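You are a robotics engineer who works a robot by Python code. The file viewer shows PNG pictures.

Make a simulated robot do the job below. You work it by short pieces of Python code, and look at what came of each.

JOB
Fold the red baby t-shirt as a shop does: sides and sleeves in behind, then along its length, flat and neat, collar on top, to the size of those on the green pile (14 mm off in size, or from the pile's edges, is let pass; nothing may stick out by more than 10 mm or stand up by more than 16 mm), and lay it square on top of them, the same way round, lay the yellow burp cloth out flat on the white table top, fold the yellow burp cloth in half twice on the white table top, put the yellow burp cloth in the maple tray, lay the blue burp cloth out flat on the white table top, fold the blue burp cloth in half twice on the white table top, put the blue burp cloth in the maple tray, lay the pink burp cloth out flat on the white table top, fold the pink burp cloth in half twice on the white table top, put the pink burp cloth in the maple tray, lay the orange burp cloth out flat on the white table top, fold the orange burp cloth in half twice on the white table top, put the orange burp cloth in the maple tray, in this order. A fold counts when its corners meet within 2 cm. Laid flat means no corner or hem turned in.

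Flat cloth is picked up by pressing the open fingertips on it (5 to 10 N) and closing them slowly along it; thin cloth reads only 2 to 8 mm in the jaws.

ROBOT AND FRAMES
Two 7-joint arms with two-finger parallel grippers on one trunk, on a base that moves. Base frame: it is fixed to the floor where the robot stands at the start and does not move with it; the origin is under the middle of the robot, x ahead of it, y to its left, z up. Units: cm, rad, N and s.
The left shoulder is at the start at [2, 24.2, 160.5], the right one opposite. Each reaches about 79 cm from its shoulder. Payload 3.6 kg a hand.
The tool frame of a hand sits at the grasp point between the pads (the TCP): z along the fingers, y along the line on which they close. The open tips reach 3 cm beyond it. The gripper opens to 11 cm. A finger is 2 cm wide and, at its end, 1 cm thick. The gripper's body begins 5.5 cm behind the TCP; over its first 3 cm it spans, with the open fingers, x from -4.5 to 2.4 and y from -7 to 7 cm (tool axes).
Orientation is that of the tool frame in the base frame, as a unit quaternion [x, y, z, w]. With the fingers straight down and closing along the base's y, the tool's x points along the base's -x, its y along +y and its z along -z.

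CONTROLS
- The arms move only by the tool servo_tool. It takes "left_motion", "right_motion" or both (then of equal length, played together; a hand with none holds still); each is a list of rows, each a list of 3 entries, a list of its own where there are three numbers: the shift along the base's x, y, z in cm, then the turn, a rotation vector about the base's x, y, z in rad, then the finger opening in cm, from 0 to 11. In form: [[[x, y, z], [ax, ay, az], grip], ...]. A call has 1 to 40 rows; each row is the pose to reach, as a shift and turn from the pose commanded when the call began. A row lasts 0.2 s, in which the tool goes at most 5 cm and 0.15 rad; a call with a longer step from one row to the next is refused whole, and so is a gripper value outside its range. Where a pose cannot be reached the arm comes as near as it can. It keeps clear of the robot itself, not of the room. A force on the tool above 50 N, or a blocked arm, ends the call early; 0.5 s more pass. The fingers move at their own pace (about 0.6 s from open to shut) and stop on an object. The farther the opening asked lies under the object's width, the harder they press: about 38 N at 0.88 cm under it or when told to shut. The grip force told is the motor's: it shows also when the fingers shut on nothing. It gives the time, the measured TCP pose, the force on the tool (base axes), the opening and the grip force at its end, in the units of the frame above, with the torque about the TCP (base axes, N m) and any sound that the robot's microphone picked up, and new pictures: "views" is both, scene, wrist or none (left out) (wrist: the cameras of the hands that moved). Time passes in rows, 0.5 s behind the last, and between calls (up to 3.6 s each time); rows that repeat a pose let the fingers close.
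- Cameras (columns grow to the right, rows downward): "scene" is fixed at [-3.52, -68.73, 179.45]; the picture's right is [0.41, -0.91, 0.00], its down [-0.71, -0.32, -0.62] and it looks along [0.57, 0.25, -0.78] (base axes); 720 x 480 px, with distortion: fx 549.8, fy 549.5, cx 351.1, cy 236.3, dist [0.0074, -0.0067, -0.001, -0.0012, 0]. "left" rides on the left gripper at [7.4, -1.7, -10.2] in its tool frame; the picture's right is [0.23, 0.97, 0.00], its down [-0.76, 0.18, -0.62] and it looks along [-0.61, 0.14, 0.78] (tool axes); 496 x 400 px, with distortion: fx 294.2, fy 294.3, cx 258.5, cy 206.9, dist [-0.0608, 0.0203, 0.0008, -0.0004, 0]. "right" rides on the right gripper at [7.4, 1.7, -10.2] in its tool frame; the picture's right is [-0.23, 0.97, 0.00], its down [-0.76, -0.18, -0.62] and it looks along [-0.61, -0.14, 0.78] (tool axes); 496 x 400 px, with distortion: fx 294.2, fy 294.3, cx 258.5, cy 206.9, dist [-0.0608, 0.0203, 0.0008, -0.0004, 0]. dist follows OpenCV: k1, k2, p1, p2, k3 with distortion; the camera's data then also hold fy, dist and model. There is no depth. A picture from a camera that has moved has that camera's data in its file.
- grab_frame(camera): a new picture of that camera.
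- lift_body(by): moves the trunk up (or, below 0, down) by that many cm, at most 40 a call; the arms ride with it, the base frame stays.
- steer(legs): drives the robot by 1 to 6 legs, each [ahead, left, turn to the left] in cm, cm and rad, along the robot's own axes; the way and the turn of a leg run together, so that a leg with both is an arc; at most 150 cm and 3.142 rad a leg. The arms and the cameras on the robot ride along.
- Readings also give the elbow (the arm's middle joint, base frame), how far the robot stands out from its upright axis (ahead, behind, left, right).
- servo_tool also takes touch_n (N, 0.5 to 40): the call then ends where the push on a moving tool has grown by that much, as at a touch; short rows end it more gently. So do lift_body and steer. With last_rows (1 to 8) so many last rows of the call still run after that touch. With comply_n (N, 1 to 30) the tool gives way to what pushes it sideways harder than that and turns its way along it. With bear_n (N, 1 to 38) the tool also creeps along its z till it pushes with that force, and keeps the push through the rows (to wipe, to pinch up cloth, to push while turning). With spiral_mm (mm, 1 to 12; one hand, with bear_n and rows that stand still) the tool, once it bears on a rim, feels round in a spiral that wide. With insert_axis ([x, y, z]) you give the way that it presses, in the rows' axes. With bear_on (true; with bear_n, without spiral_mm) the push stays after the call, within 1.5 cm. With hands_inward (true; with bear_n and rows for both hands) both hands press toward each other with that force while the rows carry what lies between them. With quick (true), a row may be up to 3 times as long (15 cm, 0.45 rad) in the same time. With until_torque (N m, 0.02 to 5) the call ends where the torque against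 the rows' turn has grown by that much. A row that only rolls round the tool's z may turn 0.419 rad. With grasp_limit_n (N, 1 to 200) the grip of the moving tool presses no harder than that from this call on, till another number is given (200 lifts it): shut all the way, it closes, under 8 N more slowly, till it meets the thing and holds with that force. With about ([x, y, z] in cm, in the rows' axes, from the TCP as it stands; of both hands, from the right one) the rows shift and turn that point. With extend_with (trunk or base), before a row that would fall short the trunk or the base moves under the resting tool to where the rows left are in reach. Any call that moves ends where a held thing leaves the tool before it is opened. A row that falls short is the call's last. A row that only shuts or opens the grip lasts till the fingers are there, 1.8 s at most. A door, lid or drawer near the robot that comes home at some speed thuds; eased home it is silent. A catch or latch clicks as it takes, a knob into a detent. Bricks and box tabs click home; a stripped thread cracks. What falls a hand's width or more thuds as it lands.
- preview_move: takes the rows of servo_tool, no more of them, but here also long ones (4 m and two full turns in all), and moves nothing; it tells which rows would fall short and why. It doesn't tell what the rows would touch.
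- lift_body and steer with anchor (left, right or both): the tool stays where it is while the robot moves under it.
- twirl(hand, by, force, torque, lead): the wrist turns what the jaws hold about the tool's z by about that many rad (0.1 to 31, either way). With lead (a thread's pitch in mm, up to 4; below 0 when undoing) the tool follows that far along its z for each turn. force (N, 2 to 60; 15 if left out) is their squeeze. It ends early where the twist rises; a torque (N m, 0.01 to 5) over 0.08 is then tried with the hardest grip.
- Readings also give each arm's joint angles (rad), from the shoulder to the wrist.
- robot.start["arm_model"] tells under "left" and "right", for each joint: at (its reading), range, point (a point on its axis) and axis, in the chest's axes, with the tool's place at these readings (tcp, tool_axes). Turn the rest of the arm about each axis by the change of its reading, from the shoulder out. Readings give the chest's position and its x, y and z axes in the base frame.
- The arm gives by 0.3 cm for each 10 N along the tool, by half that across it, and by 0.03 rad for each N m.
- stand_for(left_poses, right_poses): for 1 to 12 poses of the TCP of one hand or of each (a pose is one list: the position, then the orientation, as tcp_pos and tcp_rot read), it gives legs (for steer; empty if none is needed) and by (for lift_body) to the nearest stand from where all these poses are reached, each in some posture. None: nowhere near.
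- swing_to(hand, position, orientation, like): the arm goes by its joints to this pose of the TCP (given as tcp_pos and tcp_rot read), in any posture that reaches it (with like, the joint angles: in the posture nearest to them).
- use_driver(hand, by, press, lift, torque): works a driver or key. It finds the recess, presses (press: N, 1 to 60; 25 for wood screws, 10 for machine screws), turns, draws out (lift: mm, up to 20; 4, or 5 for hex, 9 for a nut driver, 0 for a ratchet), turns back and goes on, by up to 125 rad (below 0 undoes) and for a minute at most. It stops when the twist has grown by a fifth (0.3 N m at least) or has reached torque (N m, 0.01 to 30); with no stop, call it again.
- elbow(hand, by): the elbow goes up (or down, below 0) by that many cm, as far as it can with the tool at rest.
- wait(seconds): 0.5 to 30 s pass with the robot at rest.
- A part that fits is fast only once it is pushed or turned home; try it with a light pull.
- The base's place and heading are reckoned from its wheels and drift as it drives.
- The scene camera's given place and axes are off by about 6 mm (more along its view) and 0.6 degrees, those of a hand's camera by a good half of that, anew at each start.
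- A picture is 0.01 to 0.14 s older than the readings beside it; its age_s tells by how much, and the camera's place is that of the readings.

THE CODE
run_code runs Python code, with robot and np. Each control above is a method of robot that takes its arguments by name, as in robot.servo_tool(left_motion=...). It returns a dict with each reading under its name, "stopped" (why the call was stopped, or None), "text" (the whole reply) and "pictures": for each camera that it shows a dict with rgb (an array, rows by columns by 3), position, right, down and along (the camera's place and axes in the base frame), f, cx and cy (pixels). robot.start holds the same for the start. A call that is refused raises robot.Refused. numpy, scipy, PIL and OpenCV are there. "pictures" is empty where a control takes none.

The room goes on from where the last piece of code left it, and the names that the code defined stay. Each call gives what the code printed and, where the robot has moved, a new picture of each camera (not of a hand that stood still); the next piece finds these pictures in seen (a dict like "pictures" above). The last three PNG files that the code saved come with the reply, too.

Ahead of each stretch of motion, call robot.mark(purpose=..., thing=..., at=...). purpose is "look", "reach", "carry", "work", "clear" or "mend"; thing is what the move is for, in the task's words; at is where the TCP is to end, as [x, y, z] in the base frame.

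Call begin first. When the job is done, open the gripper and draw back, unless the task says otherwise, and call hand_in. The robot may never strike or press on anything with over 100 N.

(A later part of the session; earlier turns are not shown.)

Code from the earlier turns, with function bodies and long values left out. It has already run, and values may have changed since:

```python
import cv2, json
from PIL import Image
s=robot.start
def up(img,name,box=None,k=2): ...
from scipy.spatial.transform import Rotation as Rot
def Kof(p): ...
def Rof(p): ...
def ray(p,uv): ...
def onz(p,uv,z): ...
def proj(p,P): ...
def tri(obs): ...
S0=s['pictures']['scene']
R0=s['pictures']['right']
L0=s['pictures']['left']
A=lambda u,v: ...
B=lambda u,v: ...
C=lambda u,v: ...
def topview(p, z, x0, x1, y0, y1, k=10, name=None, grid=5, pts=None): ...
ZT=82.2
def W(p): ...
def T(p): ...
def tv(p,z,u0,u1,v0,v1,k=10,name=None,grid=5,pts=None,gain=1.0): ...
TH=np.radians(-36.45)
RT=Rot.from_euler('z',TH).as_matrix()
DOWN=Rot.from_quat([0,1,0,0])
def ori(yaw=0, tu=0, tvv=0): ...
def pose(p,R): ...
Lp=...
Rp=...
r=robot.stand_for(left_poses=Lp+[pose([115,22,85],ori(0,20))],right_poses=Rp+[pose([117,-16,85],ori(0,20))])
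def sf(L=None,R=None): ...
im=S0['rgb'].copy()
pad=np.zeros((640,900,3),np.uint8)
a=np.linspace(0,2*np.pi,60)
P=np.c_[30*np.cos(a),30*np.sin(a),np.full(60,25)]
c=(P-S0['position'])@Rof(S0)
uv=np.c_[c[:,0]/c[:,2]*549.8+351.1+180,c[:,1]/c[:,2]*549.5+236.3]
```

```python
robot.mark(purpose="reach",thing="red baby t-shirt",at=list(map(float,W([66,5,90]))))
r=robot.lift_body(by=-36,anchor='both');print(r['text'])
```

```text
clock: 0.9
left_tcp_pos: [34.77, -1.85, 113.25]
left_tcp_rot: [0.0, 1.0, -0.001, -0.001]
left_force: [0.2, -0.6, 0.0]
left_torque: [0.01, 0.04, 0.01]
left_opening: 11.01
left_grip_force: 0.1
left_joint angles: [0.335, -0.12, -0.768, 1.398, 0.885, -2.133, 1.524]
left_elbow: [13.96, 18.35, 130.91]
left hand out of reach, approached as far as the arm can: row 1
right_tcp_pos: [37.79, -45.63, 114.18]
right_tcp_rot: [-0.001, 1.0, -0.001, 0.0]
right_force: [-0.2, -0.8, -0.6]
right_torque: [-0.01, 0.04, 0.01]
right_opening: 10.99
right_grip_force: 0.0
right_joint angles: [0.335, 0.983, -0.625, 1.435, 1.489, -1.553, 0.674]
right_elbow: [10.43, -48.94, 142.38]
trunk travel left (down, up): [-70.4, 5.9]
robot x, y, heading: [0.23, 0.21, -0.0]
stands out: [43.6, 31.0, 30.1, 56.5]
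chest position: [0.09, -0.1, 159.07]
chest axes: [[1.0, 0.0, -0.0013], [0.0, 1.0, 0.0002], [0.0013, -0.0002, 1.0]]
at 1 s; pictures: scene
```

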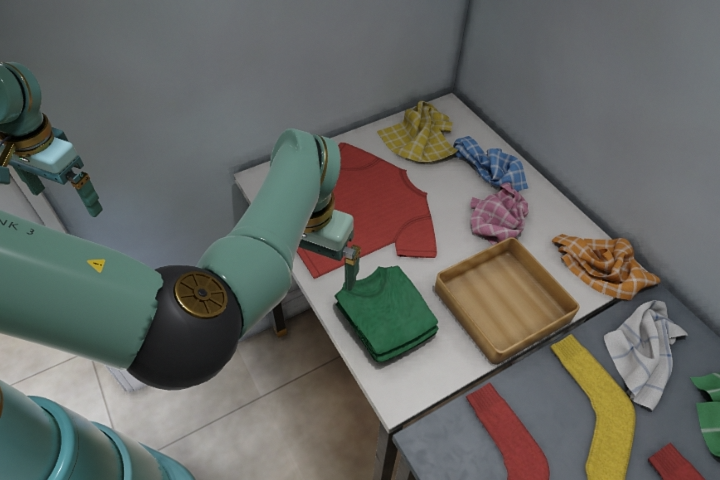

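```python
AM=s['arm_model']
ST=dict(r)
def fk(h,q,full=False):
    m=AM[h];Rm=np.eye(3);t=np.zeros(3);pts=[]
    for i in range(7):
        a=np.array(m['axis'][i]);a=a/np.linalg.norm(a);p=np.array(m['point'][i])
        pts.append(Rm@p+t)
        Ri=Rot.from_rotvec(a*(q[i]-m['at'][i])).as_matrix()
        t=Rm@(p-Ri@p)+t;Rm=Rm@Ri
    pos=Rm@np.array(m['tcp'])+t;Rr=Rm@np.array(m['tool_axes']).T
    return (pos,Rr,np.array(pts)) if full else (pos,Rr)
print(fk('left',r['left_joint angles'],True))
print(fk('left',np.zeros(7),True))
print(fk('right',np.zeros(7),True))
p=robot.preview_move(left_motion=[[[0,0,10],[0,0,0],11],[[0,0,20],[0,0,0],11],[[0,0,30],[0,0,0],11]]);print(p['text'],p.keys())
p=robot.preview_move(left_motion=[[[5,10,5],[0,0,0],11],[[10,15,10],[0,0,0],11],[[10,15,20],[0,0,0],11],[[10,15,30],[0,0,0],11]]);print(p['text'],p.keys())
p=robot.preview_move(right_motion=[[[0,0,10],[0,0,0],11],[[0,0,20],[0,0,0],11],[[0,0,30],[0,0,0],11]]);print(p['text'],p.keys())
```

```text
(array([ 34.78,  -1.69, -45.86]), array([[-1., -0.,  0.],
       [-0.,  1.,  0.],
       [-0.,  0., -1.]]), array([[  1.95,  17.4 ,   0.02],
       [  1.95,  24.21,   0.02],
       [  5.01,  23.09,  -8.76],
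       [ 14.05,  18.46, -28.31],
       [ 21.1 ,  12.  , -29.79],
       [ 34.77,  -1.7 , -26.86],
       [ 34.77,  -1.7 , -32.36]]))
(array([  1.97,  24.2 , -78.98]), array([[-1., -0.,  0.],
       [-0.,  1., -0.],
       [-0., -0., -1.]]), array([[  1.95,  17.4 ,   0.02],
       [  1.95,  24.21,   0.02],
       [  1.96,  24.21,  -9.34],
       [  4.88,  24.21, -31.18],
       [  1.97,  24.2 , -40.4 ],
       [  1.97,  24.2 , -59.98],
       [  1.97,  24.2 , -65.48]]))
(array([  1.98, -24.14, -78.97]), array([[-1., -0.,  0.],
       [-0.,  1., -0.],
       [-0., -0., -1.]]), array([[  1.95, -17.33,   0.03],
       [  1.95, -24.13,   0.03],
       [  1.96, -24.14,  -9.33],
       [  4.88, -24.14, -31.17],
       [  1.97, -24.14, -40.39],
       [  1.97, -24.15, -59.97],
       [  1.98, -24.14, -65.47]]))
every row is in reach dict_keys(['stopped', 'text', 'every row is in reach', 'pictures'])
every row is in reach dict_keys(['stopped', 'text', 'every row is in reach', 'pictures'])
every row is in reach dict_keys(['stopped', 'text', 'every row is in reach', 'pictures'])
at 1 s; pictures: scene
```

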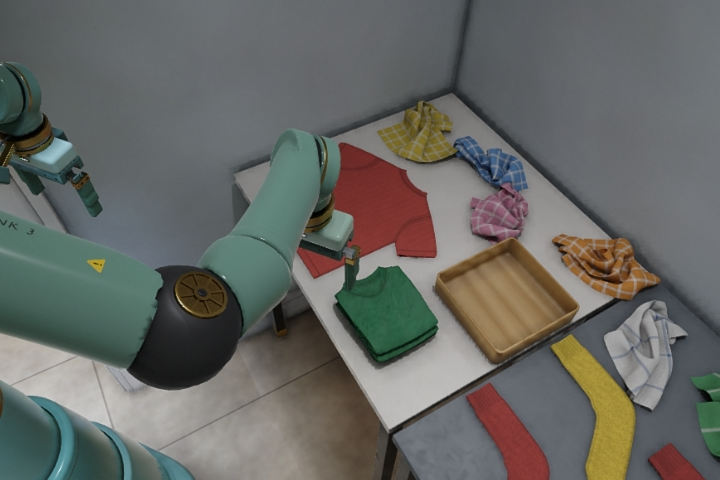

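```python
print('skirting floor line',T(onz(L0,[C(1160,335),C(1400,110),C(720,720)],0)))
print('leg foot',T(onz(L0,[C(1105,305)],0)),T(onz(R0,[B(1105,262),B(650,20)],0)))
print('R skirting',T(onz(R0,[B(1150,245),B(1345,0),B(1070,365)],0)))
# wall corner: vertical line seen from the scene camera
for uv in [(455,88),(470,5)]:
    d=T(ray(S0,uv)[0]);o=T(S0['position'])
    for vv in (42,43,44): print(uv,o+d*(vv-o[1])/d[1])
from scipy.optimize import least_squares
def chest(u,v,hd,zs):
    return np.array([u,v,zs]),Rot.from_euler('z',np.radians(hd)).as_matrix()
def ikall(h,p,R,ch,n=14,seed=0):
    # all postures (sampled) for TCP p (table frame), R (base-frame Rotation)
    o,Rc=ch;pt=Rc.T@(np.array(p)-o);Rt=Rc.T@RT.T@R.as_matrix()
    lo,hi=np.array(AM[h]['range']).T;rng=np.random.default_rng(seed);out=[]
    def f(q):
        a,b=fk(h,q);return np.r_[(a-pt)/20,Rot.from_matrix(b@Rt.T).as_rotvec()]
    for i in range(n):
        x=least_squares(f,lo+(hi-lo)*rng.uniform(.1,.9,7),bounds=(lo+.05,hi-.05),max_nfev=40)
        if x.cost<1e-6: out.append((x.x,o+Rc@fk(h,x.x,True)[2][3]))
    return out
ch=chest(41,0,5,126)
for h,p,R in [('left',[88,33,85],ori(0,20)),('left',[65,5,85],ori(0,0)),('left',[95,22,85],ori(0,20)),('right',[88,19,85],ori(0,25)),('right',[95,10,85],ori(0,25))]:
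    o=ikall(h,p,R,ch);print(h,p,len(o))
    for q,e in sorted(o,key=lambda t:t[1][2])[:4]: print('   ',q,e)
```

```text
skirting floor line [[ 64.2   42.5    0.  ]
 [ 36.95  41.38   0.  ]
 [127.56  42.42   0.  ]]
leg foot [65.93 37.5   0.  ] [[ 65.34  38.52  -0.  ]
 [ 63.66 -27.94   0.  ]]
R skirting [[60.88 42.83 -0.  ]
 [28.2  46.51  0.  ]
 [79.82 42.7   0.  ]]
(455, 88) [128.23  42.    82.92]
(455, 88) [129.14  43.    81.95]
(455, 88) [130.05  44.    80.97]
(470, 5) [128.33  42.   107.73]
(470, 5) [129.24  43.   107.01]
(470, 5) [130.15  44.   106.29]
left [88, 33, 85] 5
    [ 0.34  0.27 -0.15  1.52  0.85 -1.77  0.59] [52.88 33.35 98.55]
    [ 0.89  0.82 -1.31  1.52 -2.58  1.2  -2.76] [ 57.58  46.63 111.81]
    [ 1.59  0.65 -2.43  1.52  1.32 -0.59  1.29] [ 65.31  43.78 124.29]
    [ 1.61  0.63 -2.47  1.52 -2.11  0.57 -2.12] [ 65.63  43.4  124.72]
left [65, 5, 85] 5
    [-0.23 -0.34 -0.5   1.98  0.51 -2.44  1.15] [37.78 12.2  97.27]
    [ 0.45  0.28 -1.22  1.98  1.4  -2.33  2.11] [54.6  31.51 98.81]
    [ 0.95  0.33 -1.73  1.98  1.45 -1.82  2.2 ] [ 64.54  33.69 107.82]
    [ 1.14  0.28 -1.93  1.98 -2.63  1.6  -1.86] [ 67.72  32.62 112.24]
left [95, 22, 85] 1
    [ 0.57  0.05 -0.31  1.19  0.64 -1.65  0.68] [ 59.96  26.59 101.31]
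right [88, 19, 85] 0
right [95, 10, 85] 2
    [ 0.84 -0.34 -0.78  0.62  2.79  1.37 -2.63] [ 66.66  -9.7  108.3 ]
    [ 1.06 -0.24 -1.5   0.62  1.05 -1.26  1.51] [ 69.98 -11.44 111.68]
at 1 s; pictures: none, as the robot has not moved
```

```python
from scipy.spatial.transform import Slerp
from scipy.interpolate import PchipInterpolator
HS=('left','right')
def upd(r):
    ST.update({k:v for k,v in r.items() if k not in('pictures',)});return r
def cur(h): return T(ST[h+'_tcp_pos']),Rot.from_quat(ST[h+'_tcp_rot']),min(11,max(0,ST[h+'_opening']))
GR={'left':11.,'right':11.}
def plan(paths,step=4.0,astep=.13,ease=True,hold=0,nmin=None):
    """paths: hand -> list of (pos table frame, Rotation or None, grip or None); same count for both hands"""
    K=len(next(iter(paths.values())));P={};RR={};G={}
    for h,w in paths.items():
        p,R,g=cur(h);P[h]=[p];RR[h]=[R];G[h]=[GR[h]]
        for a in w:
            P[h].append(np.array(a[0],float) if a[0] is not None else P[h][-1]);RR[h].append(a[1] if a[1] is not None else RR[h][-1]);G[h].append(a[2] if a[2] is not None else G[h][-1])
    steps=np.broadcast_to(step,K)
    d=[max(max(np.linalg.norm(P[h][i+1]-P[h][i])/steps[i],(RR[h][i+1]*RR[h][i].inv()).magnitude()/astep,1e-2 if G[h][i+1]==G[h][i] else 1) for h in paths) for i in range(K)]
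    t=np.r_[0,np.cumsum(d)];n=max(int(np.ceil(t[-1]))+(2 if ease else 0),nmin or 1)
    while True:
        w=np.ones(n)
        if ease and n>=4: w[0]=w[-1]=.35;w[1]=w[-2]=.75
        ts=np.minimum(np.cumsum(w)/w.sum()*t[-1],t[-1]);rows={};ab={};ok=True
        for h in paths:
            pp=PchipInterpolator(t,np.array(P[h]))(ts);rr=Slerp(t,Rot.concatenate(RR[h]))(ts);gg=np.interp(ts,t,G[h])
            allp=np.r_[[P[h][0]],pp];allr=Rot.concatenate([RR[h][0],rr])
            if np.linalg.norm(np.diff(allp,axis=0),axis=1).max()>4.9 or (allr[1:]*allr[:-1].inv()).magnitude().max()>.147: ok=False
            rows[h]=[[list(map(float,W(pp[i]-P[h][0]))),list(map(float,(rr[i]*RR[h][0].inv()).as_rotvec())),float(np.clip(gg[i],0,11))] for i in range(n)]
            rows[h]+= [rows[h][-1]]*hold;ab[h]=(pp,rr)
        if ok: break
        n+=1
    return rows,ab
def chestnow():
    return T(ST['chest position']),RT.T@np.array(ST['chest axes']).T
def jac(h,q):
    p,R=fk(h,q);J=np.zeros((6,7))
    for i in range(7):
        dq=np.array(q,float);dq[i]+=1e-4;a,b=fk(h,dq);J[:3,i]=(a-p)/1e-4/100;J[3:,i]=Rot.from_matrix(b@R.T).as_rotvec()/1e-4
    return p,R,J
def simarm(h,pp,rr,q=None,ch=None):
    o,Rc=ch or chestnow();q=np.array(ST[h+'_joint angles'] if q is None else q,float);Q=[];E=[];err=[]
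    lo,hi=np.array(AM[h]['range']).T
    for p,R in zip(pp,rr):
        pt=Rc.T@(p-o);Rt=Rc.T@RT.T@R.as_matrix()
        for it in range(4):
            a,b,J=jac(h,q);e=np.r_[(pt-a)/100,Rot.from_matrix(Rt@b.T).as_rotvec()]
            q=np.clip(q+J.T@np.linalg.solve(J@J.T+1e-5*np.eye(6),e),lo,hi)
        a,b,pts=fk(h,q,True);Q.append(q.copy());E.append(o+Rc@pts[3]);err.append(np.linalg.norm(a-pt))
    return np.array(Q),np.array(E),np.array(err)
def check(paths,**kw):
    rows,ab=plan(paths,**kw);n=len(next(iter(rows.values())))
    r=robot.preview_move(**{h+'_motion':v[:40] for h,v in rows.items()});print(n,'rows:',r['text'])
    for h in rows:
        Q,E,err=simarm(h,*ab[h]);print(' ',h,'q_end',Q[-1],'elbow end',E[-1],'max v %.1f min z %.1f err %.1f'%(E[:,1].max(),E[:,2].min(),err.max()))
def show(r):
    print('t=%.1f'%r['clock'],'stopped:',r['stopped'])
    for l in r['text'].split('\n'):
        if not any(l.startswith(k) for k in('clock','left_','right_','trunk travel','robot x','stands out','chest ')): print('  >',l)
    for h in HS:
        R=RT.T@Rot.from_quat(r[h+'_tcp_rot']).as_matrix()
        print(' ',h,T(r[h+'_tcp_pos']),'z',R[:,2],'F',T(r[h+'_force']),'op',r[h+'_opening'],r[h+'_grip_force'],'elb',T(r[h+'_elbow']),'q',np.array(r[h+'_joint angles']))
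def go(paths,step=4.0,astep=.13,ease=True,hold=0,nmin=None,quiet=False,**kw):
    rows,ab=plan(paths,step,astep,ease,hold,nmin)
    kw.setdefault('views','none')
    r=upd(robot.servo_tool(**{h+'_motion':v for h,v in rows.items()},**kw))
    for h in rows: GR[h]=rows[h][-1][2]
    if not quiet or r['stopped']: show(r)
    return r
def mark(p,thing,at): robot.mark(purpose=p,thing=thing,at=list(map(float,W(at))))
def rob(yaw,tilt): return Rot.from_euler('y',-tilt,degrees=True)*Rot.from_euler('z',yaw,degrees=True)*DOWN
P0={'left':[(T([40,0,123]),rob(-89,12),5),(T([44,3,131]),rob(-178,30),3)],'right':[(T([41,-38,123]),rob(89,12),5),(T([44,-30,131]),rob(178,30),3)]}
check(P0)
```

```text
27 rows: every row is in reach
  left q_end [ 0.93  0.29 -1.24  1.87  1.21 -2.12 -1.09] elbow end [  3.81  40.53 141.41] max v 40.5 min z 130.8 err 0.0
  right q_end [ 0.59  1.03 -0.8   2.1   1.2  -1.6  -1.75] elbow end [ 40.66 -32.09 145.5 ] max v -32.1 min z 142.2 err 0.0
at 1 s; pictures: scene
```

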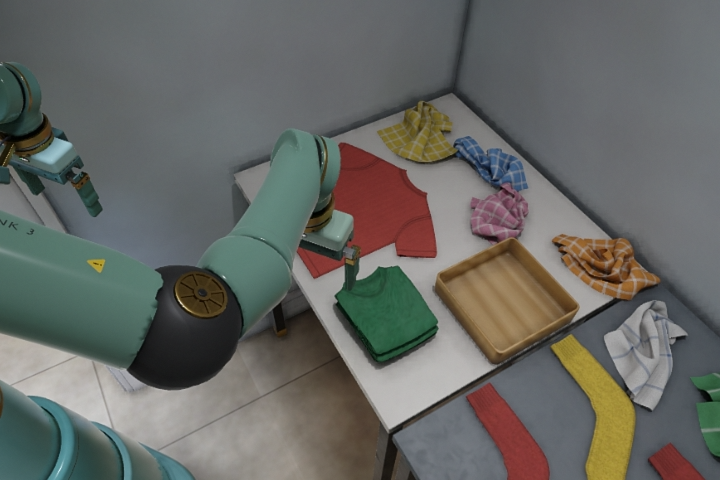

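```python
def basepose():
    x,y,h=ST['robot x, y, heading'];return T([x,y,0])[:2],np.degrees(h-TH)
def legto(u,v,hd):
    x,y,h=ST['robot x, y, heading'];g=W([u,v,0]);t=np.radians(hd)+TH-h
    d=Rot.from_euler('z',-h).apply([g[0]-x,g[1]-y,0])[:2]
    if abs(t)<1e-4: return [float(d[0]),float(d[1]),0.]
    M=np.array([[np.sin(t),-(1-np.cos(t))],[1-np.cos(t),np.sin(t)]])/t
    a=np.linalg.solve(M,d);return [float(a[0]),float(a[1]),float(t)]
lg=legto(28,-1,10);print(lg)
mark('reach','red baby t-shirt',[66,5,90])
r=upd(robot.steer(legs=[lg]));show(r);print(basepose(),r['stands out'])
def pics(*names): return [robot.grab_frame(camera=n)['pictures'][n] for n in names]
S1,L1,R1=pics('scene','left','right')
tv(L1,ZT,55,110,-30,48,14,'a.png');tv(R1,ZT,55,110,-40,38,14,'b.png');tv(S1,ZT,55,130,-45,48,14,'c.png',gain=1.2);
```

```text
[25.385588802966268, -12.326780192277317, -0.4616395871525002]
t=5.2 stopped: None
  left [ 62.5    3.9  113.26] z [ 0.  0. -1.] F [ 0.64 -0.02  0.5 ] op 11.01 0.1 elb [ 39.88  21.58 131.27] q [ 0.39 -0.07 -0.86  1.41  0.98 -2.11  1.6 ]
  right [ 73.38 -38.88 114.32] z [ 0. -0. -1.] F [-0.04  0.22  0.7 ] op 10.99 0.1 elb [ 47.33 -47.48 142.03] q [ 0.34  0.98 -0.62  1.44  1.49 -1.56  0.67]
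(array([28.07, -0.66]), np.float64(10.437716101060628)) [43.5, 32.5, 30.4, 56.5]
at 5 s; pictures: scene, right, left, a.png, b.png, c.png
```

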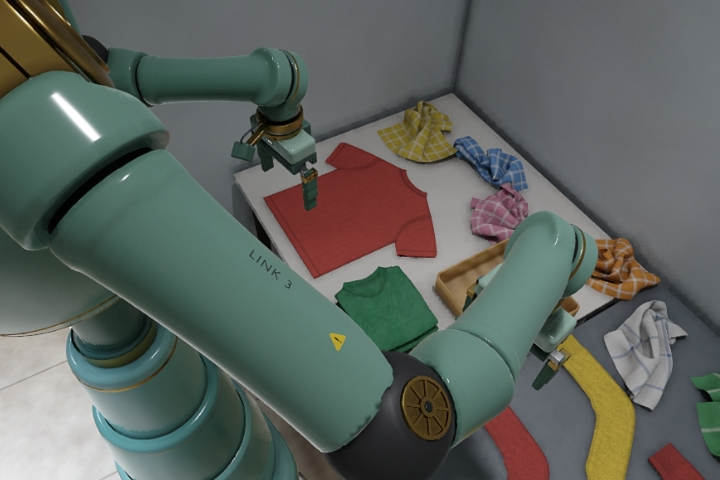

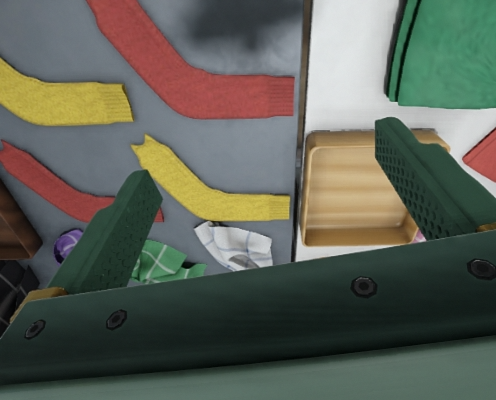

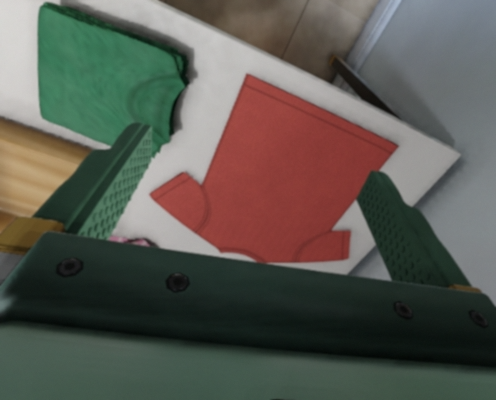

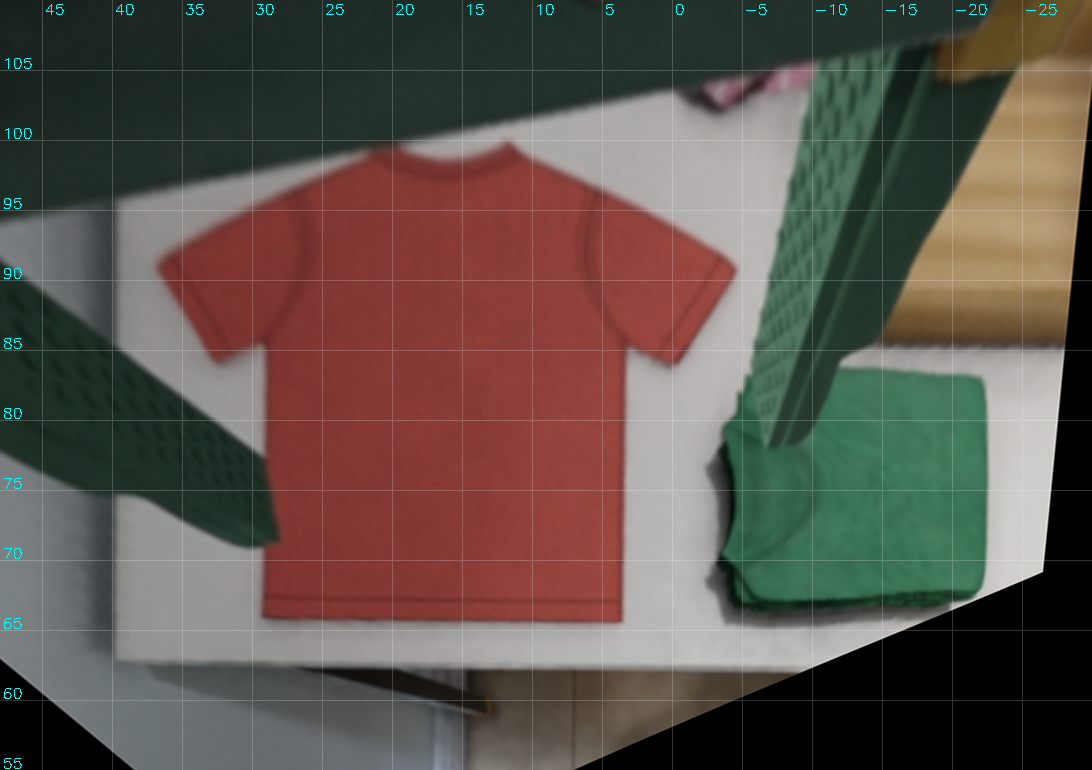

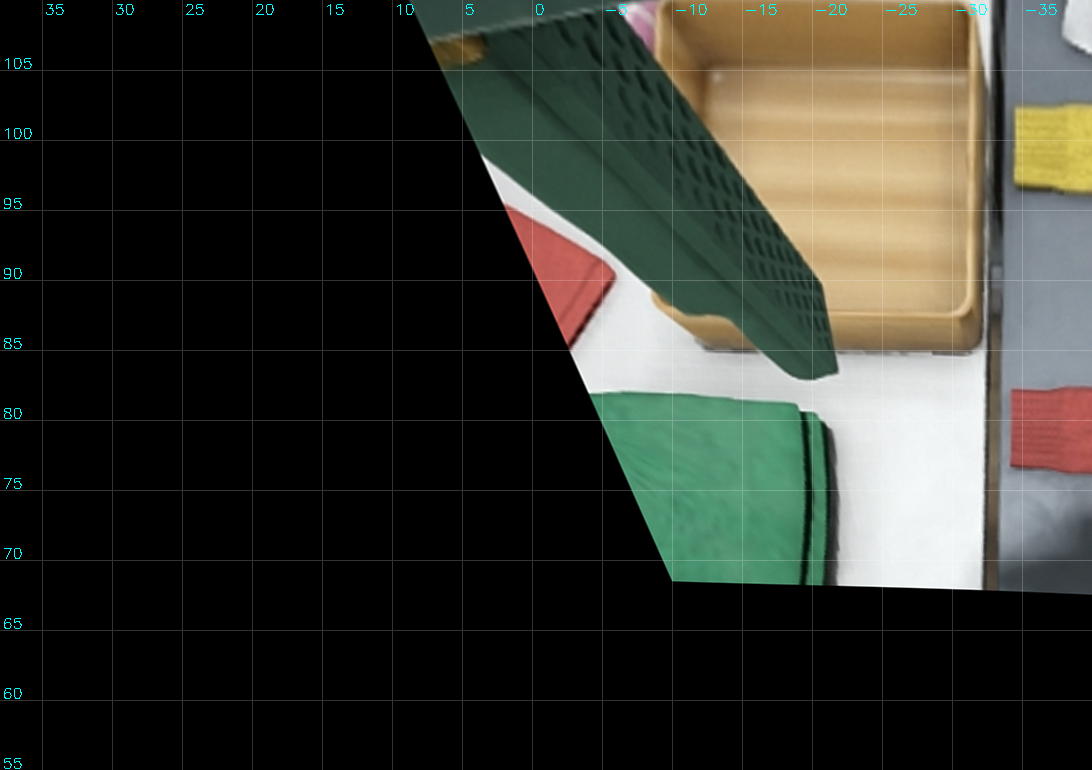

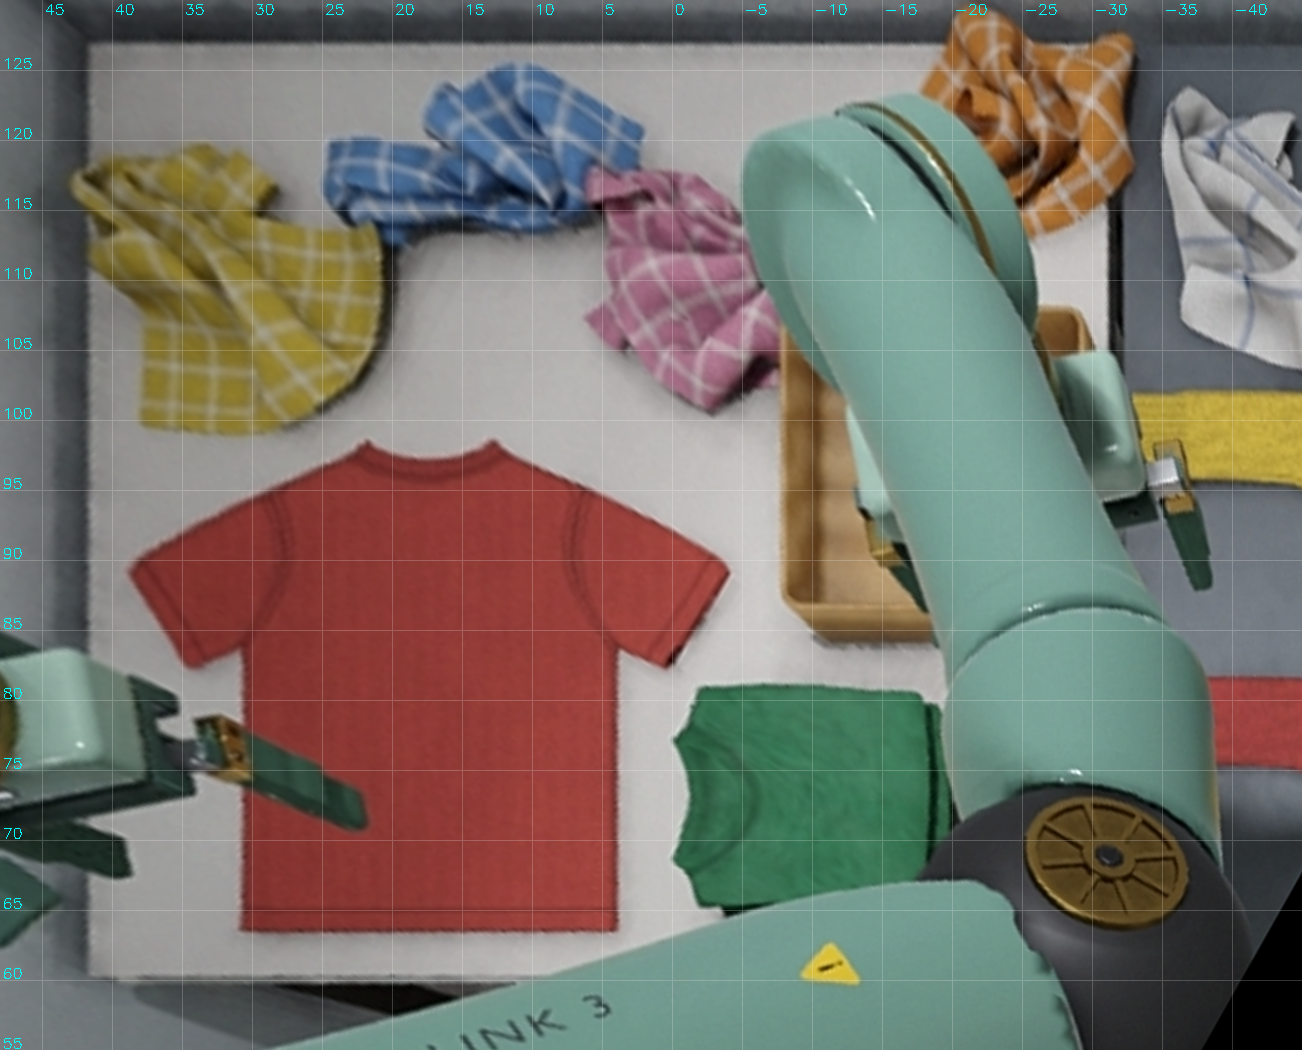

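```python
print(S1['position'],S1['along'])
x,y,h=ST['robot x, y, heading']
pad=np.zeros((600,820,3),np.uint8);pad[:480,100:]=S1['rgb'];pad=cv2.resize(pad,None,fx=2,fy=2,interpolation=cv2.INTER_CUBIC)
def circ(z,rr,col):
    a=np.linspace(0,2*np.pi,60);P=np.c_[x+rr*np.cos(a),y+rr*np.sin(a),np.full(60,z)]
    uv=(proj(S1,P)+[100,0])*2;cv2.polylines(pad,[uv.astype(np.int32)],True,col,1);cv2.putText(pad,'%d/%d'%(z,rr),tuple(uv[0].astype(int)),0,.5,(255,255,255))
for z,rr in [(120,7),(105,9),(90,11),(75,12.5),(60,14),(30,18),(25,28)]: circ(z,rr,(255,255,0))
Image.fromarray(pad[300:,:1100]).save('a.png')
```

```text
[ -3.52 -68.73 179.45] [ 0.57  0.25 -0.78]
at 5 s; pictures: a.png
```

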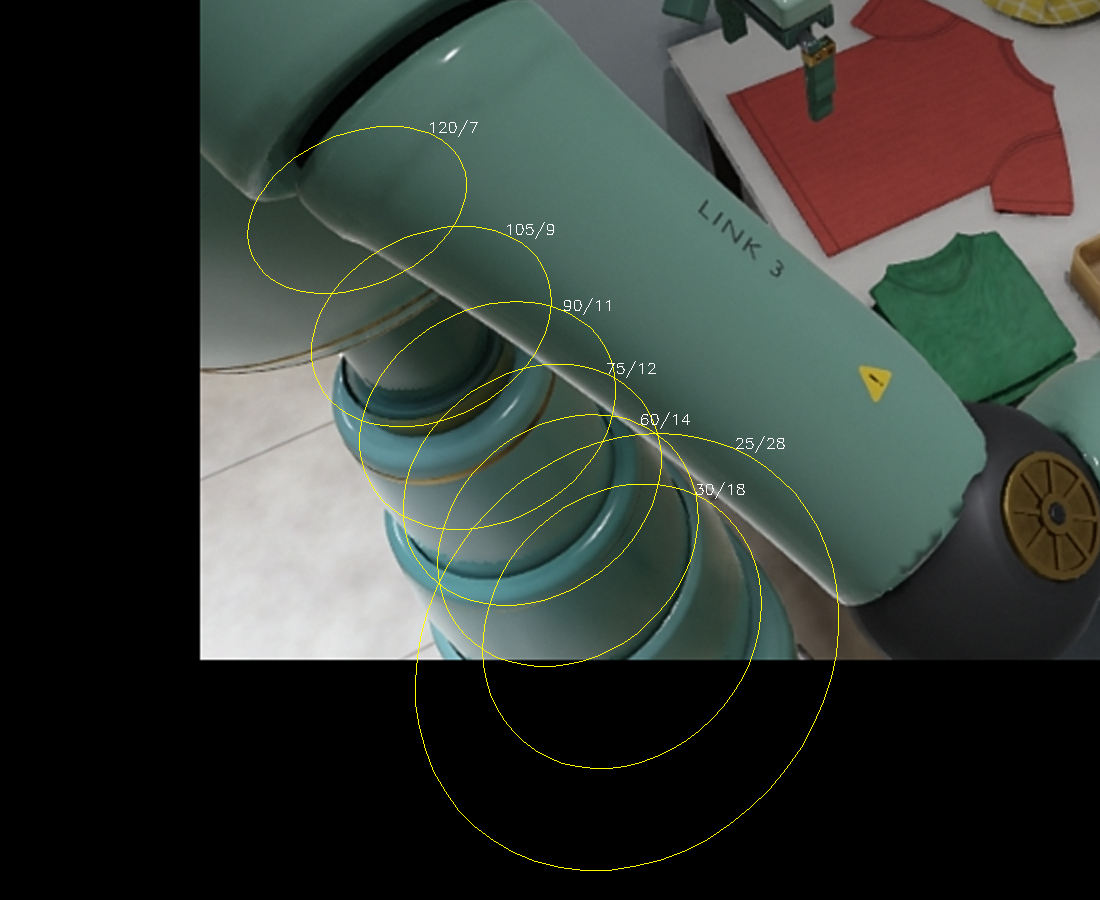

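```python
def rp(x,y,z):
    b,hd=basepose();a=np.radians(hd);return np.array([b[0]+x*np.cos(a)-y*np.sin(a),b[1]+x*np.sin(a)+y*np.cos(a),z])
print(rp(40,4,130),rp(44,-22,130))
P0={'left':[(rp(38,0,122),ori(-85,12),6),(rp(42,4,131),ori(-179,30),3)],'right':[(rp(41,-36,122),ori(95,12),6),(rp(44,-24,131),ori(179,30),3)]}
check(P0)
P1={'left':[(rp(41,0,122),ori(-85,20),6),(rp(47,4,130),ori(-179,38),3)],'right':[(rp(41,-36,122),ori(95,12),6),(rp(46,-24,130),ori(179,30),3)]}
check(P1)
```

```text
[ 66.69  10.52 130.  ] [ 75.33 -14.32 130.  ]
28 rows: left hand would fall short: row 26, 27, 28 (row 26: the arm would meet the robot's body; short by 0.2 cm and 1.641 rad; another posture of the arm reaches the last pose; with extend_with the robot looks for a place from which the rows are in reach)
  left q_end [ 0.97  0.4  -1.31  1.98  1.2  -1.96 -1.27] elbow end [ 48.32  37.33 142.84] max v 37.3 min z 131.3 err 0.0
  right q_end [ 0.73  0.83 -0.97  2.1   1.2  -1.91 -1.33] elbow end [ 54.21 -42.32 143.36] max v -42.3 min z 142.2 err 0.0
28 rows: left hand would fall short: row 26, 27, 28 (row 26: the arm would meet the robot's body; short by 0.2 cm and 1.187 rad; another posture of the arm reaches the last pose; with extend_with the robot looks for a place from which the rows are in reach)
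  left q_end [ 1.12  0.42 -1.5   1.85  0.99 -1.63 -1.33] elbow end [ 49.94  38.13 146.24] max v 38.1 min z 131.4 err 0.0
  right q_end [ 0.75  0.8  -0.97  2.01  1.16 -1.85 -1.4 ] elbow end [ 54.76 -41.35 142.98] max v -41.3 min z 142.2 err 0.0
at 5 s; pictures: scene
```

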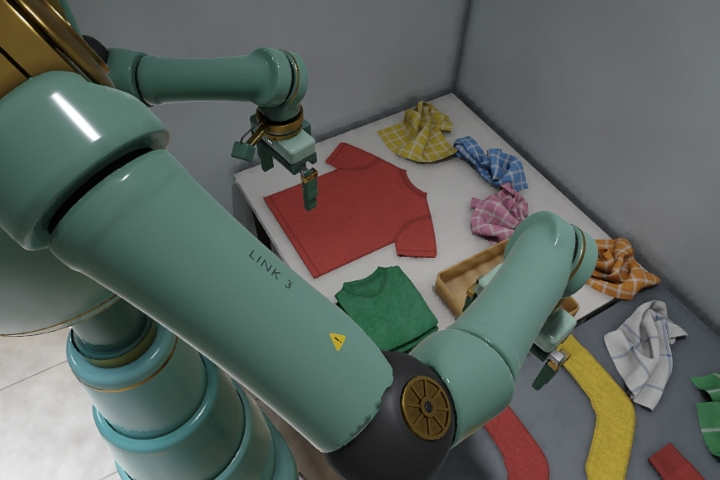

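```python
_plan=plan
def plan(paths,step=4.0,astep=.13,ease=True,hold=0,nmin=None):
    rows,ab=_plan(paths,step,astep,ease,hold,nmin)
    for h in rows:
        prev=np.zeros(3);new=[]
        for a in rows[h]:
            rv=np.array(a[1]);m=np.linalg.norm(rv)
            if m>1.5:
                alt=rv-2*np.pi*rv/m
                if np.linalg.norm(alt-prev)<np.linalg.norm(rv-prev): rv=alt
            prev=rv;new.append([a[0],list(map(float,rv)),a[2]])
        rows[h]=new
    return rows,ab
check(P1)
P2={h:v[:1] for h,v in P1.items()}
check(P2)
mark('reach','red baby t-shirt',[66,5,90])
r=go(P2);print(r['stands out'])
```

```text
28 rows: every row is in reach
  left q_end [ 1.12  0.42 -1.5   1.85  0.99 -1.63 -1.33] elbow end [ 49.94  38.13 146.24] max v 38.1 min z 131.4 err 0.0
  right q_end [ 0.75  0.8  -0.97  2.01  1.16 -1.85 -1.4 ] elbow end [ 54.76 -41.35 142.98] max v -41.3 min z 142.2 err 0.0
16 rows: every row is in reach
  left q_end [ 0.73  0.2  -1.2   1.68  1.08 -1.92  0.17] elbow end [ 46.07  30.8  136.71] max v 30.8 min z 131.4 err 0.0
  right q_end [ 0.46  0.99 -0.73  1.82  1.37 -1.65 -0.37] elbow end [ 48.72 -46.94 143.34] max v -46.9 min z 142.2 err 0.0
t=9.1 stopped: None
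  > left joints allow a turn about the tool's z of: [3.491, -2.269]
  > right joints allow a turn about the tool's z of: [4.189, -2.618]
  left [ 68.42   6.71 122.07] z [ 0.34 -0.   -0.94] F [-0.36 -0.52  0.3 ] op 6.03 0.0 elb [ 46.1   30.64 136.54] q [ 0.72  0.2  -1.18  1.69  1.07 -1.94  0.17]
  right [ 75.08 -28.76 121.98] z [ 0.2  -0.   -0.98] F [ 0.26 -0.18  0.5 ] op 6.0 0.2 elb [ 49.13 -47.33 143.65] q [ 0.47  1.   -0.74  1.83  1.38 -1.64 -0.37]
[46.0, 32.5, 34.0, 57.2]
at 9 s; pictures: scene, right, left
```

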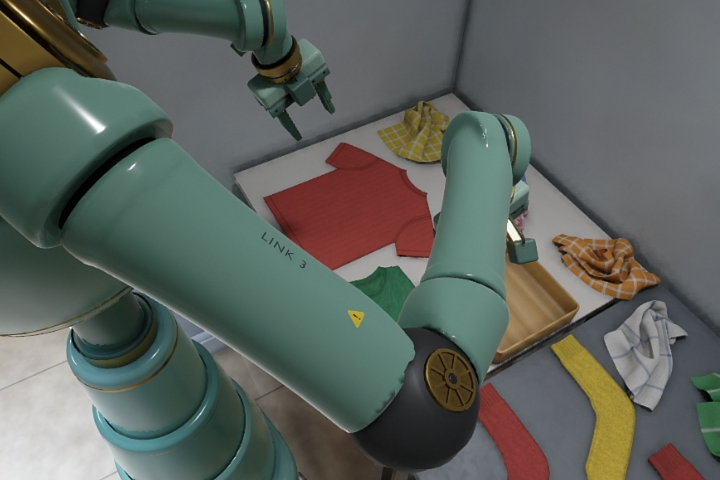

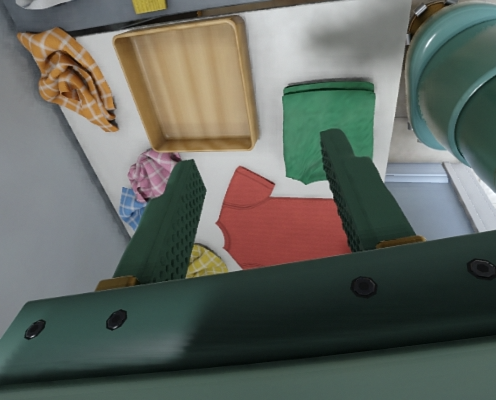

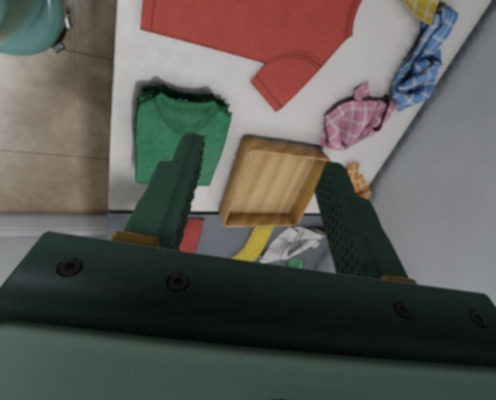

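```python
S2,L2,R2=seen['scene'],seen['left'],seen['right']
ST2=dict(ST)
tv(L2,ZT,55,130,-45,35,14,'a.png');tv(R2,ZT,55,130,-45,35,14,'b.png');tv(S0,ZT,55,130,-45,48,14,'c.png',gain=1.2);
```

```text
at 9 s; pictures: a.png, b.png, c.png
```

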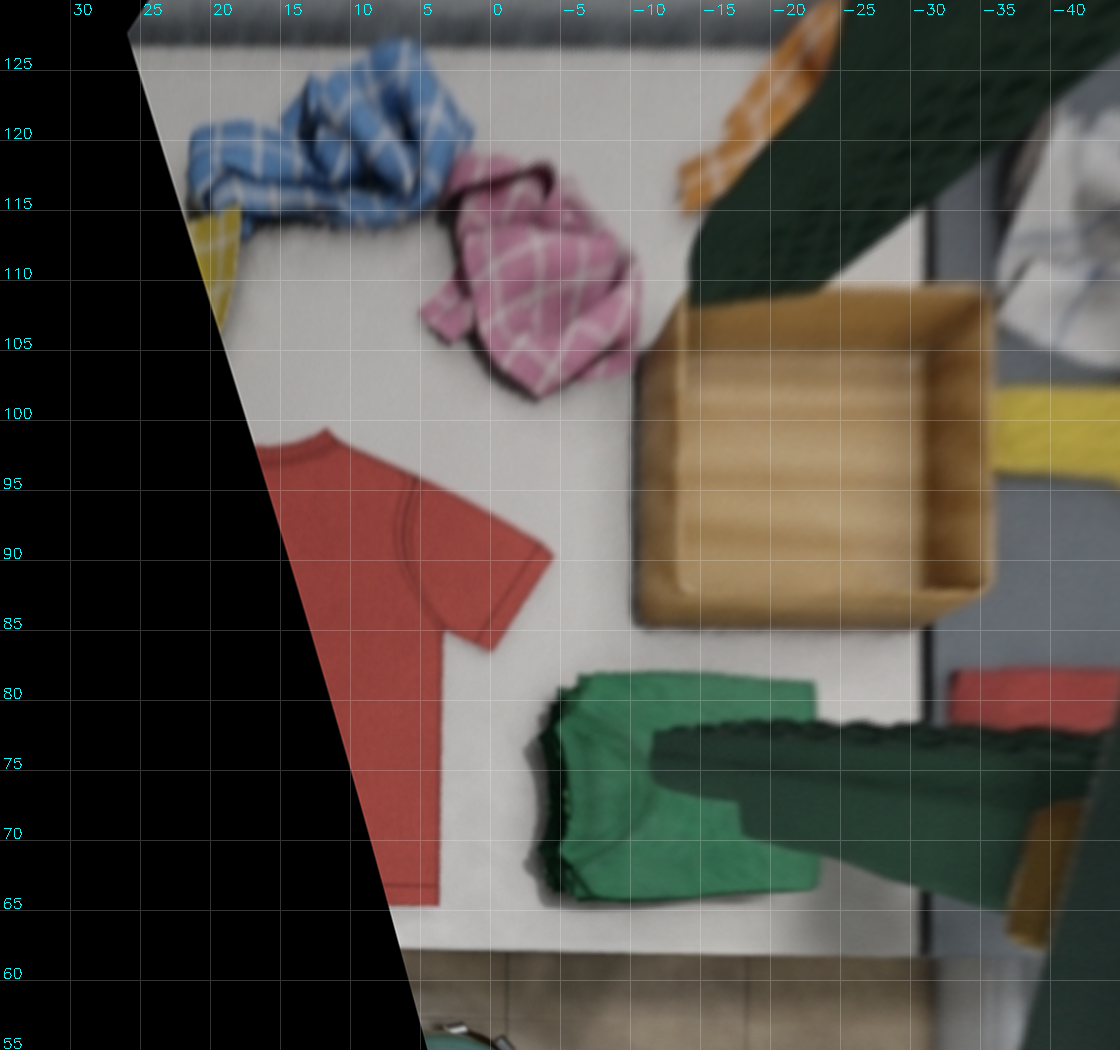

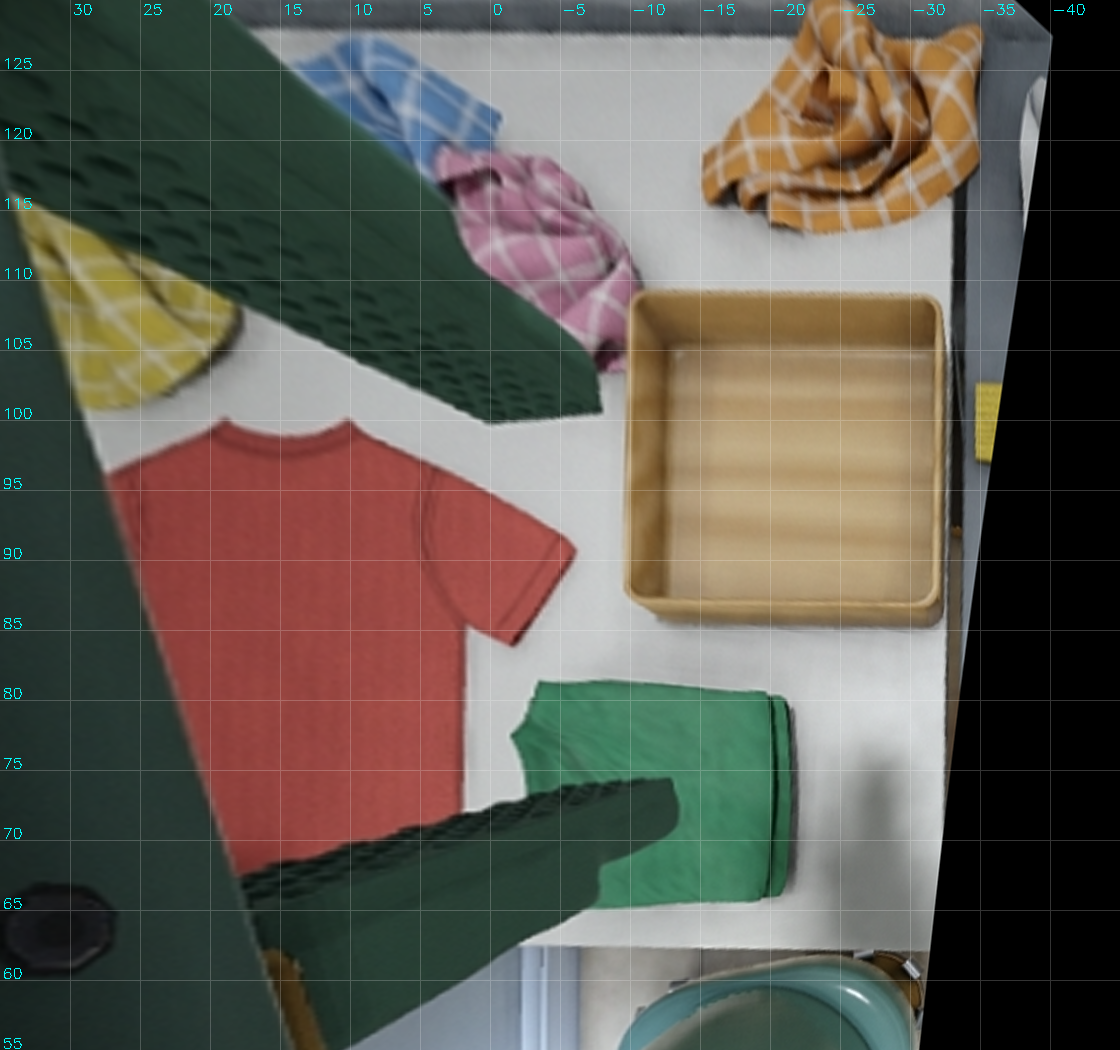

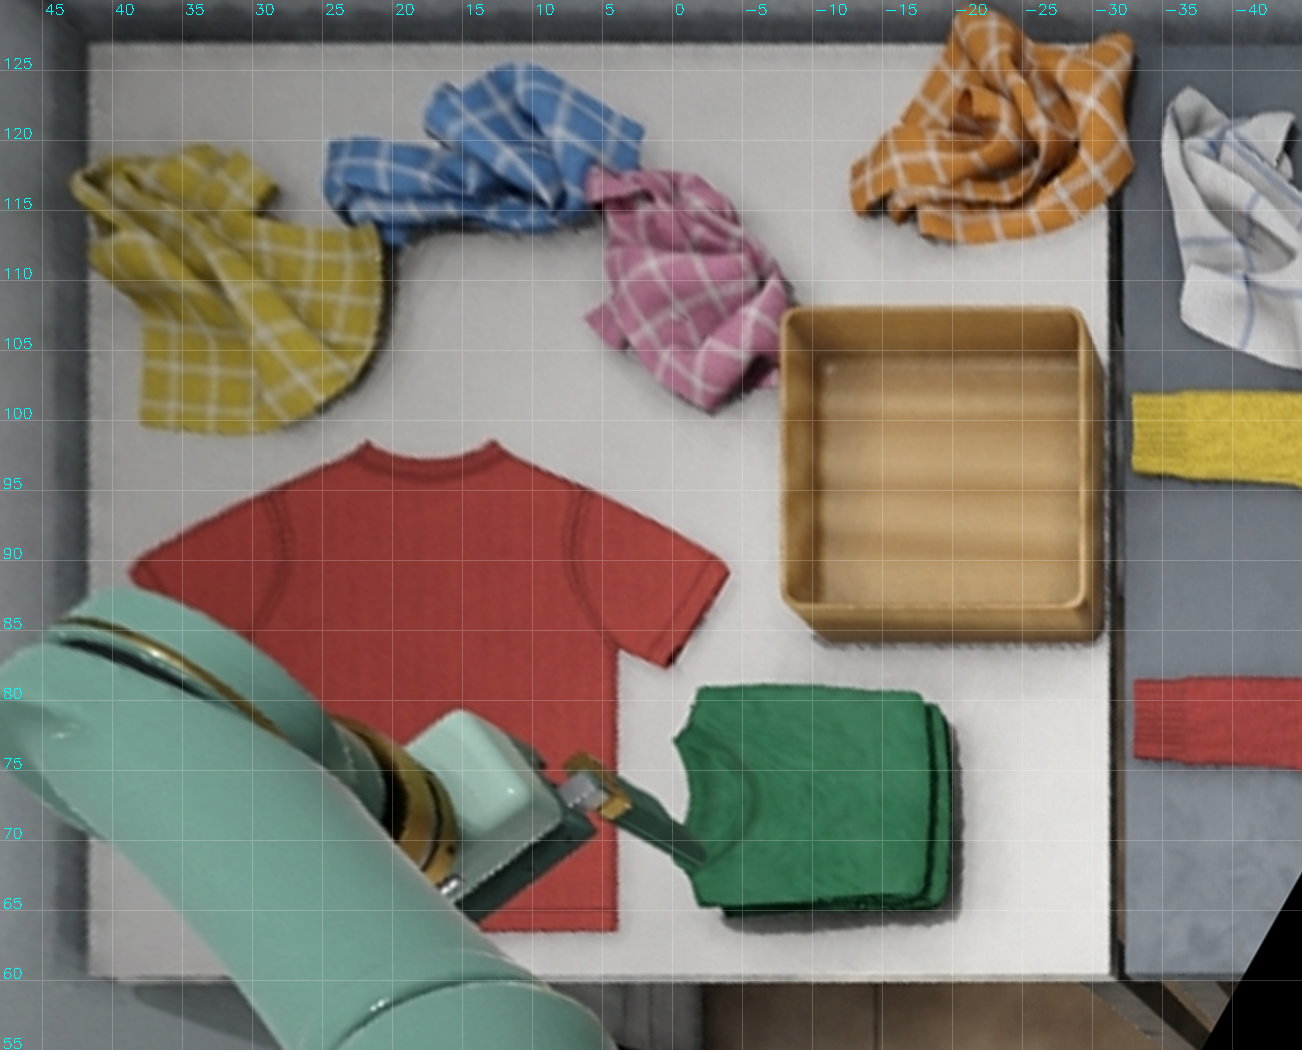

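```python
def rect2px(p,xy,u1,v1,k=14,z=82.2): return proj(p,W([u1-xy[1]/k,v1-xy[0]/k,z]))
OBS=[]  # (camname, epoch, picture, pointname, uv)
def addr(cn,ep,p,d,u1,v1,k=14,z=82.2):
    for n,xy in d.items(): OBS.append((cn,ep,p,n,rect2px(p,xy,u1,v1,k,z)))
addr('scene',0,S1,dict(hemL=(241,931),hemR=(617,931),pitR=(617,648),cRlo=(668,668),cRhi=(729,570),nR=(494,440),nL=(367,440),cLhi=(129,572),cLlo=(192,668),pitL=(242,645),tFL=(88,975),tFR=(1110,975),sA=(1135,679),sB=(1135,758),yA=(1133,393),yB=(1134,471),pk=(585,317),pn=(674,738)),130,48)
addr('left',1,L1,dict(hemL=(263,618),hemR=(622,622),pitR=(626,346),cRlo=(673,367),cRhi=(737,269),nR=(511,142),cLhi=(157,265),cLlo=(217,363),pitL=(265,343),tFL=(116,659)),110,48)
addr('right',1,R1,dict(cRhi=(615,275),sA=(1013,389),sB=(1012,466),yA=(1015,107),yB=(1015,187)),110,38)
addr('left',1,L2,dict(hemR=(439,906),pitR=(443,631),cRlo=(491,652),cRhi=(554,553),nR=(327,428),tFR=(921,955),sA=(951,670),pk=(419,313)),130,35)
addr('right',1,R2,dict(pitR=(466,626),cRlo=(514,647),cRhi=(577,549),nR=(349,420),nL=(224,419),yA=(976,383),yB=(977,461),pn=(511,735)),130,35)
for n,q in dict(hemR=(1025,438),cRlo=(810,657),cRhi=(710,712),pitR=(853,688),tFR=(373,76),sB=(283,368),sA=(275,459),pn=(820,605)).items(): OBS.append(('right',0,R0,n,np.array(B(*q))))
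for n,q in dict(hemR=(113,442),hemL=(775,910)).items(): OBS.append(('left',0,L0,n,np.array(C(*q))))
def corr(p,e,dr=None):
    q=dict(p);Rm=Rof(p);Rn=Rm@Rot.from_rotvec(e[3:6]).as_matrix();pos=p['position']+Rm@e[:3]
    if dr is not None:
        c=W([80,10,0]);Rz=Rot.from_euler('z',dr[2]).as_matrix();pos=Rz@(pos-c)+c+[dr[0],dr[1],0];Rn=Rz@Rn
    q['position']=pos;q['right'],q['down'],q['along']=Rn.T;return q
def BA(ne,zprior=None,verbose=True):
    names=sorted({o[3] for o in OBS});X0=[]
    for n in names:
        o=[o for o in OBS if o[3]==n][0];X0.append(onz(o[2],o[4],ZT))
    flat={n:.35 for n in 'hemL hemR pitR cRlo cRhi nR nL cLhi cLlo pitL'.split()};flat.update({n:0 for n in names if n.startswith('t')})
    def unpack(x): return {'scene':x[0:6],'left':x[6:12],'right':x[12:18]},x[18],x[19:19+3*ne].reshape(ne,3),x[19+3*ne:].reshape(-1,3)
    def f(x):
        E,zt,D,X=unpack(x);Dall=np.r_[D,np.zeros((1,3))];res=[]
        for cn,ep,p,n,uv in OBS: res+=list((proj(corr(p,E[cn],Dall[ep]),X[names.index(n)])-uv)/.6)
        res+=list(E['scene']/[.4,.4,.8,.007,.007,.007])+list(E['left']/[.25,.25,.35,.004,.004,.004])+list(E['right']/[.25,.25,.35,.004,.004,.004])
        res+=list((np.diff(Dall,axis=0)/[.8,.8,.01]).ravel())
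        for n in names:
            if n in flat: res.append((X[names.index(n),2]-zt-flat[n])/.12)
        if zprior: res.append((zt-zprior)/.08)
        return np.array(res)
    x0=np.r_[np.zeros(18),ZT,np.zeros(3*ne),np.ravel(X0)]
    o=least_squares(f,x0,loss='soft_l1',x_scale='jac');E,zt,D,X=unpack(o.x)
    if verbose:
        print('rms',np.sqrt(np.mean(o.fun[:2*len(OBS)]**2))*.6,'zt',zt,'drift',D*[1,1,57.3])
        for k,v in E.items(): print(k,v[:3],np.degrees(v[3:]))
        for n,p in zip(names,X): print(n,T(p),end='; ')
    return E,zt,D,dict(zip(names,T(X)))
E,zt,D,PT=BA(1)
```

```text
rms 0.3698214501732801 zt 79.8903692296835 drift [[-0.19 -0.01 -0.18]]
scene [0.42 0.08 0.04] [-0.18  0.81  0.35]
left [-0.   -0.23 -0.2 ] [0.16 0.3  0.16]
right [-0.06  0.12  0.22] [ 0.01 -0.11 -0.03]
cLhi [92.11 38.54 80.26]; cLlo [84.94 34.1  80.23]; cRhi [91.73 -4.76 80.28]; cRlo [84.55 -0.15 80.2 ]; hemL [65.81 30.63 80.26]; hemR [65.52  3.73 80.27]; nL [101.41  21.27  80.24]; nR [101.28  12.09  80.21]; pitL [86.49 30.51 80.22]; pitR [86.06  3.45 80.22]; pk [110.03   5.27  80.16]; pn [77.44 -3.21 84.78]; sA [ 83.2  -34.27  80.22]; sB [ 77.38 -34.23  80.31]; tFL [62.85 42.13 79.89]; tFR [ 61.89 -31.88  79.89]; yA [103.77 -34.5   80.73]; yB [ 98.06 -34.53  80.63];
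at 9 s; pictures: none, as the robot has not moved
```

```python
ZT=79.9
DR=np.zeros(3)   # drift of the scene camera's frame into the present one
DR=D[0].copy()
def cc(p,name): return corr(p,E[name],DR if name=='scene' else None)
ims=[tv(q,84.6,60,88,-28,4,20,grid=2) for q in (cc(S0,'scene'),cc(R2,'right'),cc(L2,'left'),cc(L1,'left'),corr(R0,E['right'],D[0]),cc(R1,'right'))]
Image.fromarray(np.vstack([np.hstack(ims[:2]),np.hstack(ims[2:4])])).save('a.png')
Image.fromarray(np.hstack(ims[4:])).save('b.png')
```

```text
at 9 s; pictures: a.png, b.png
```

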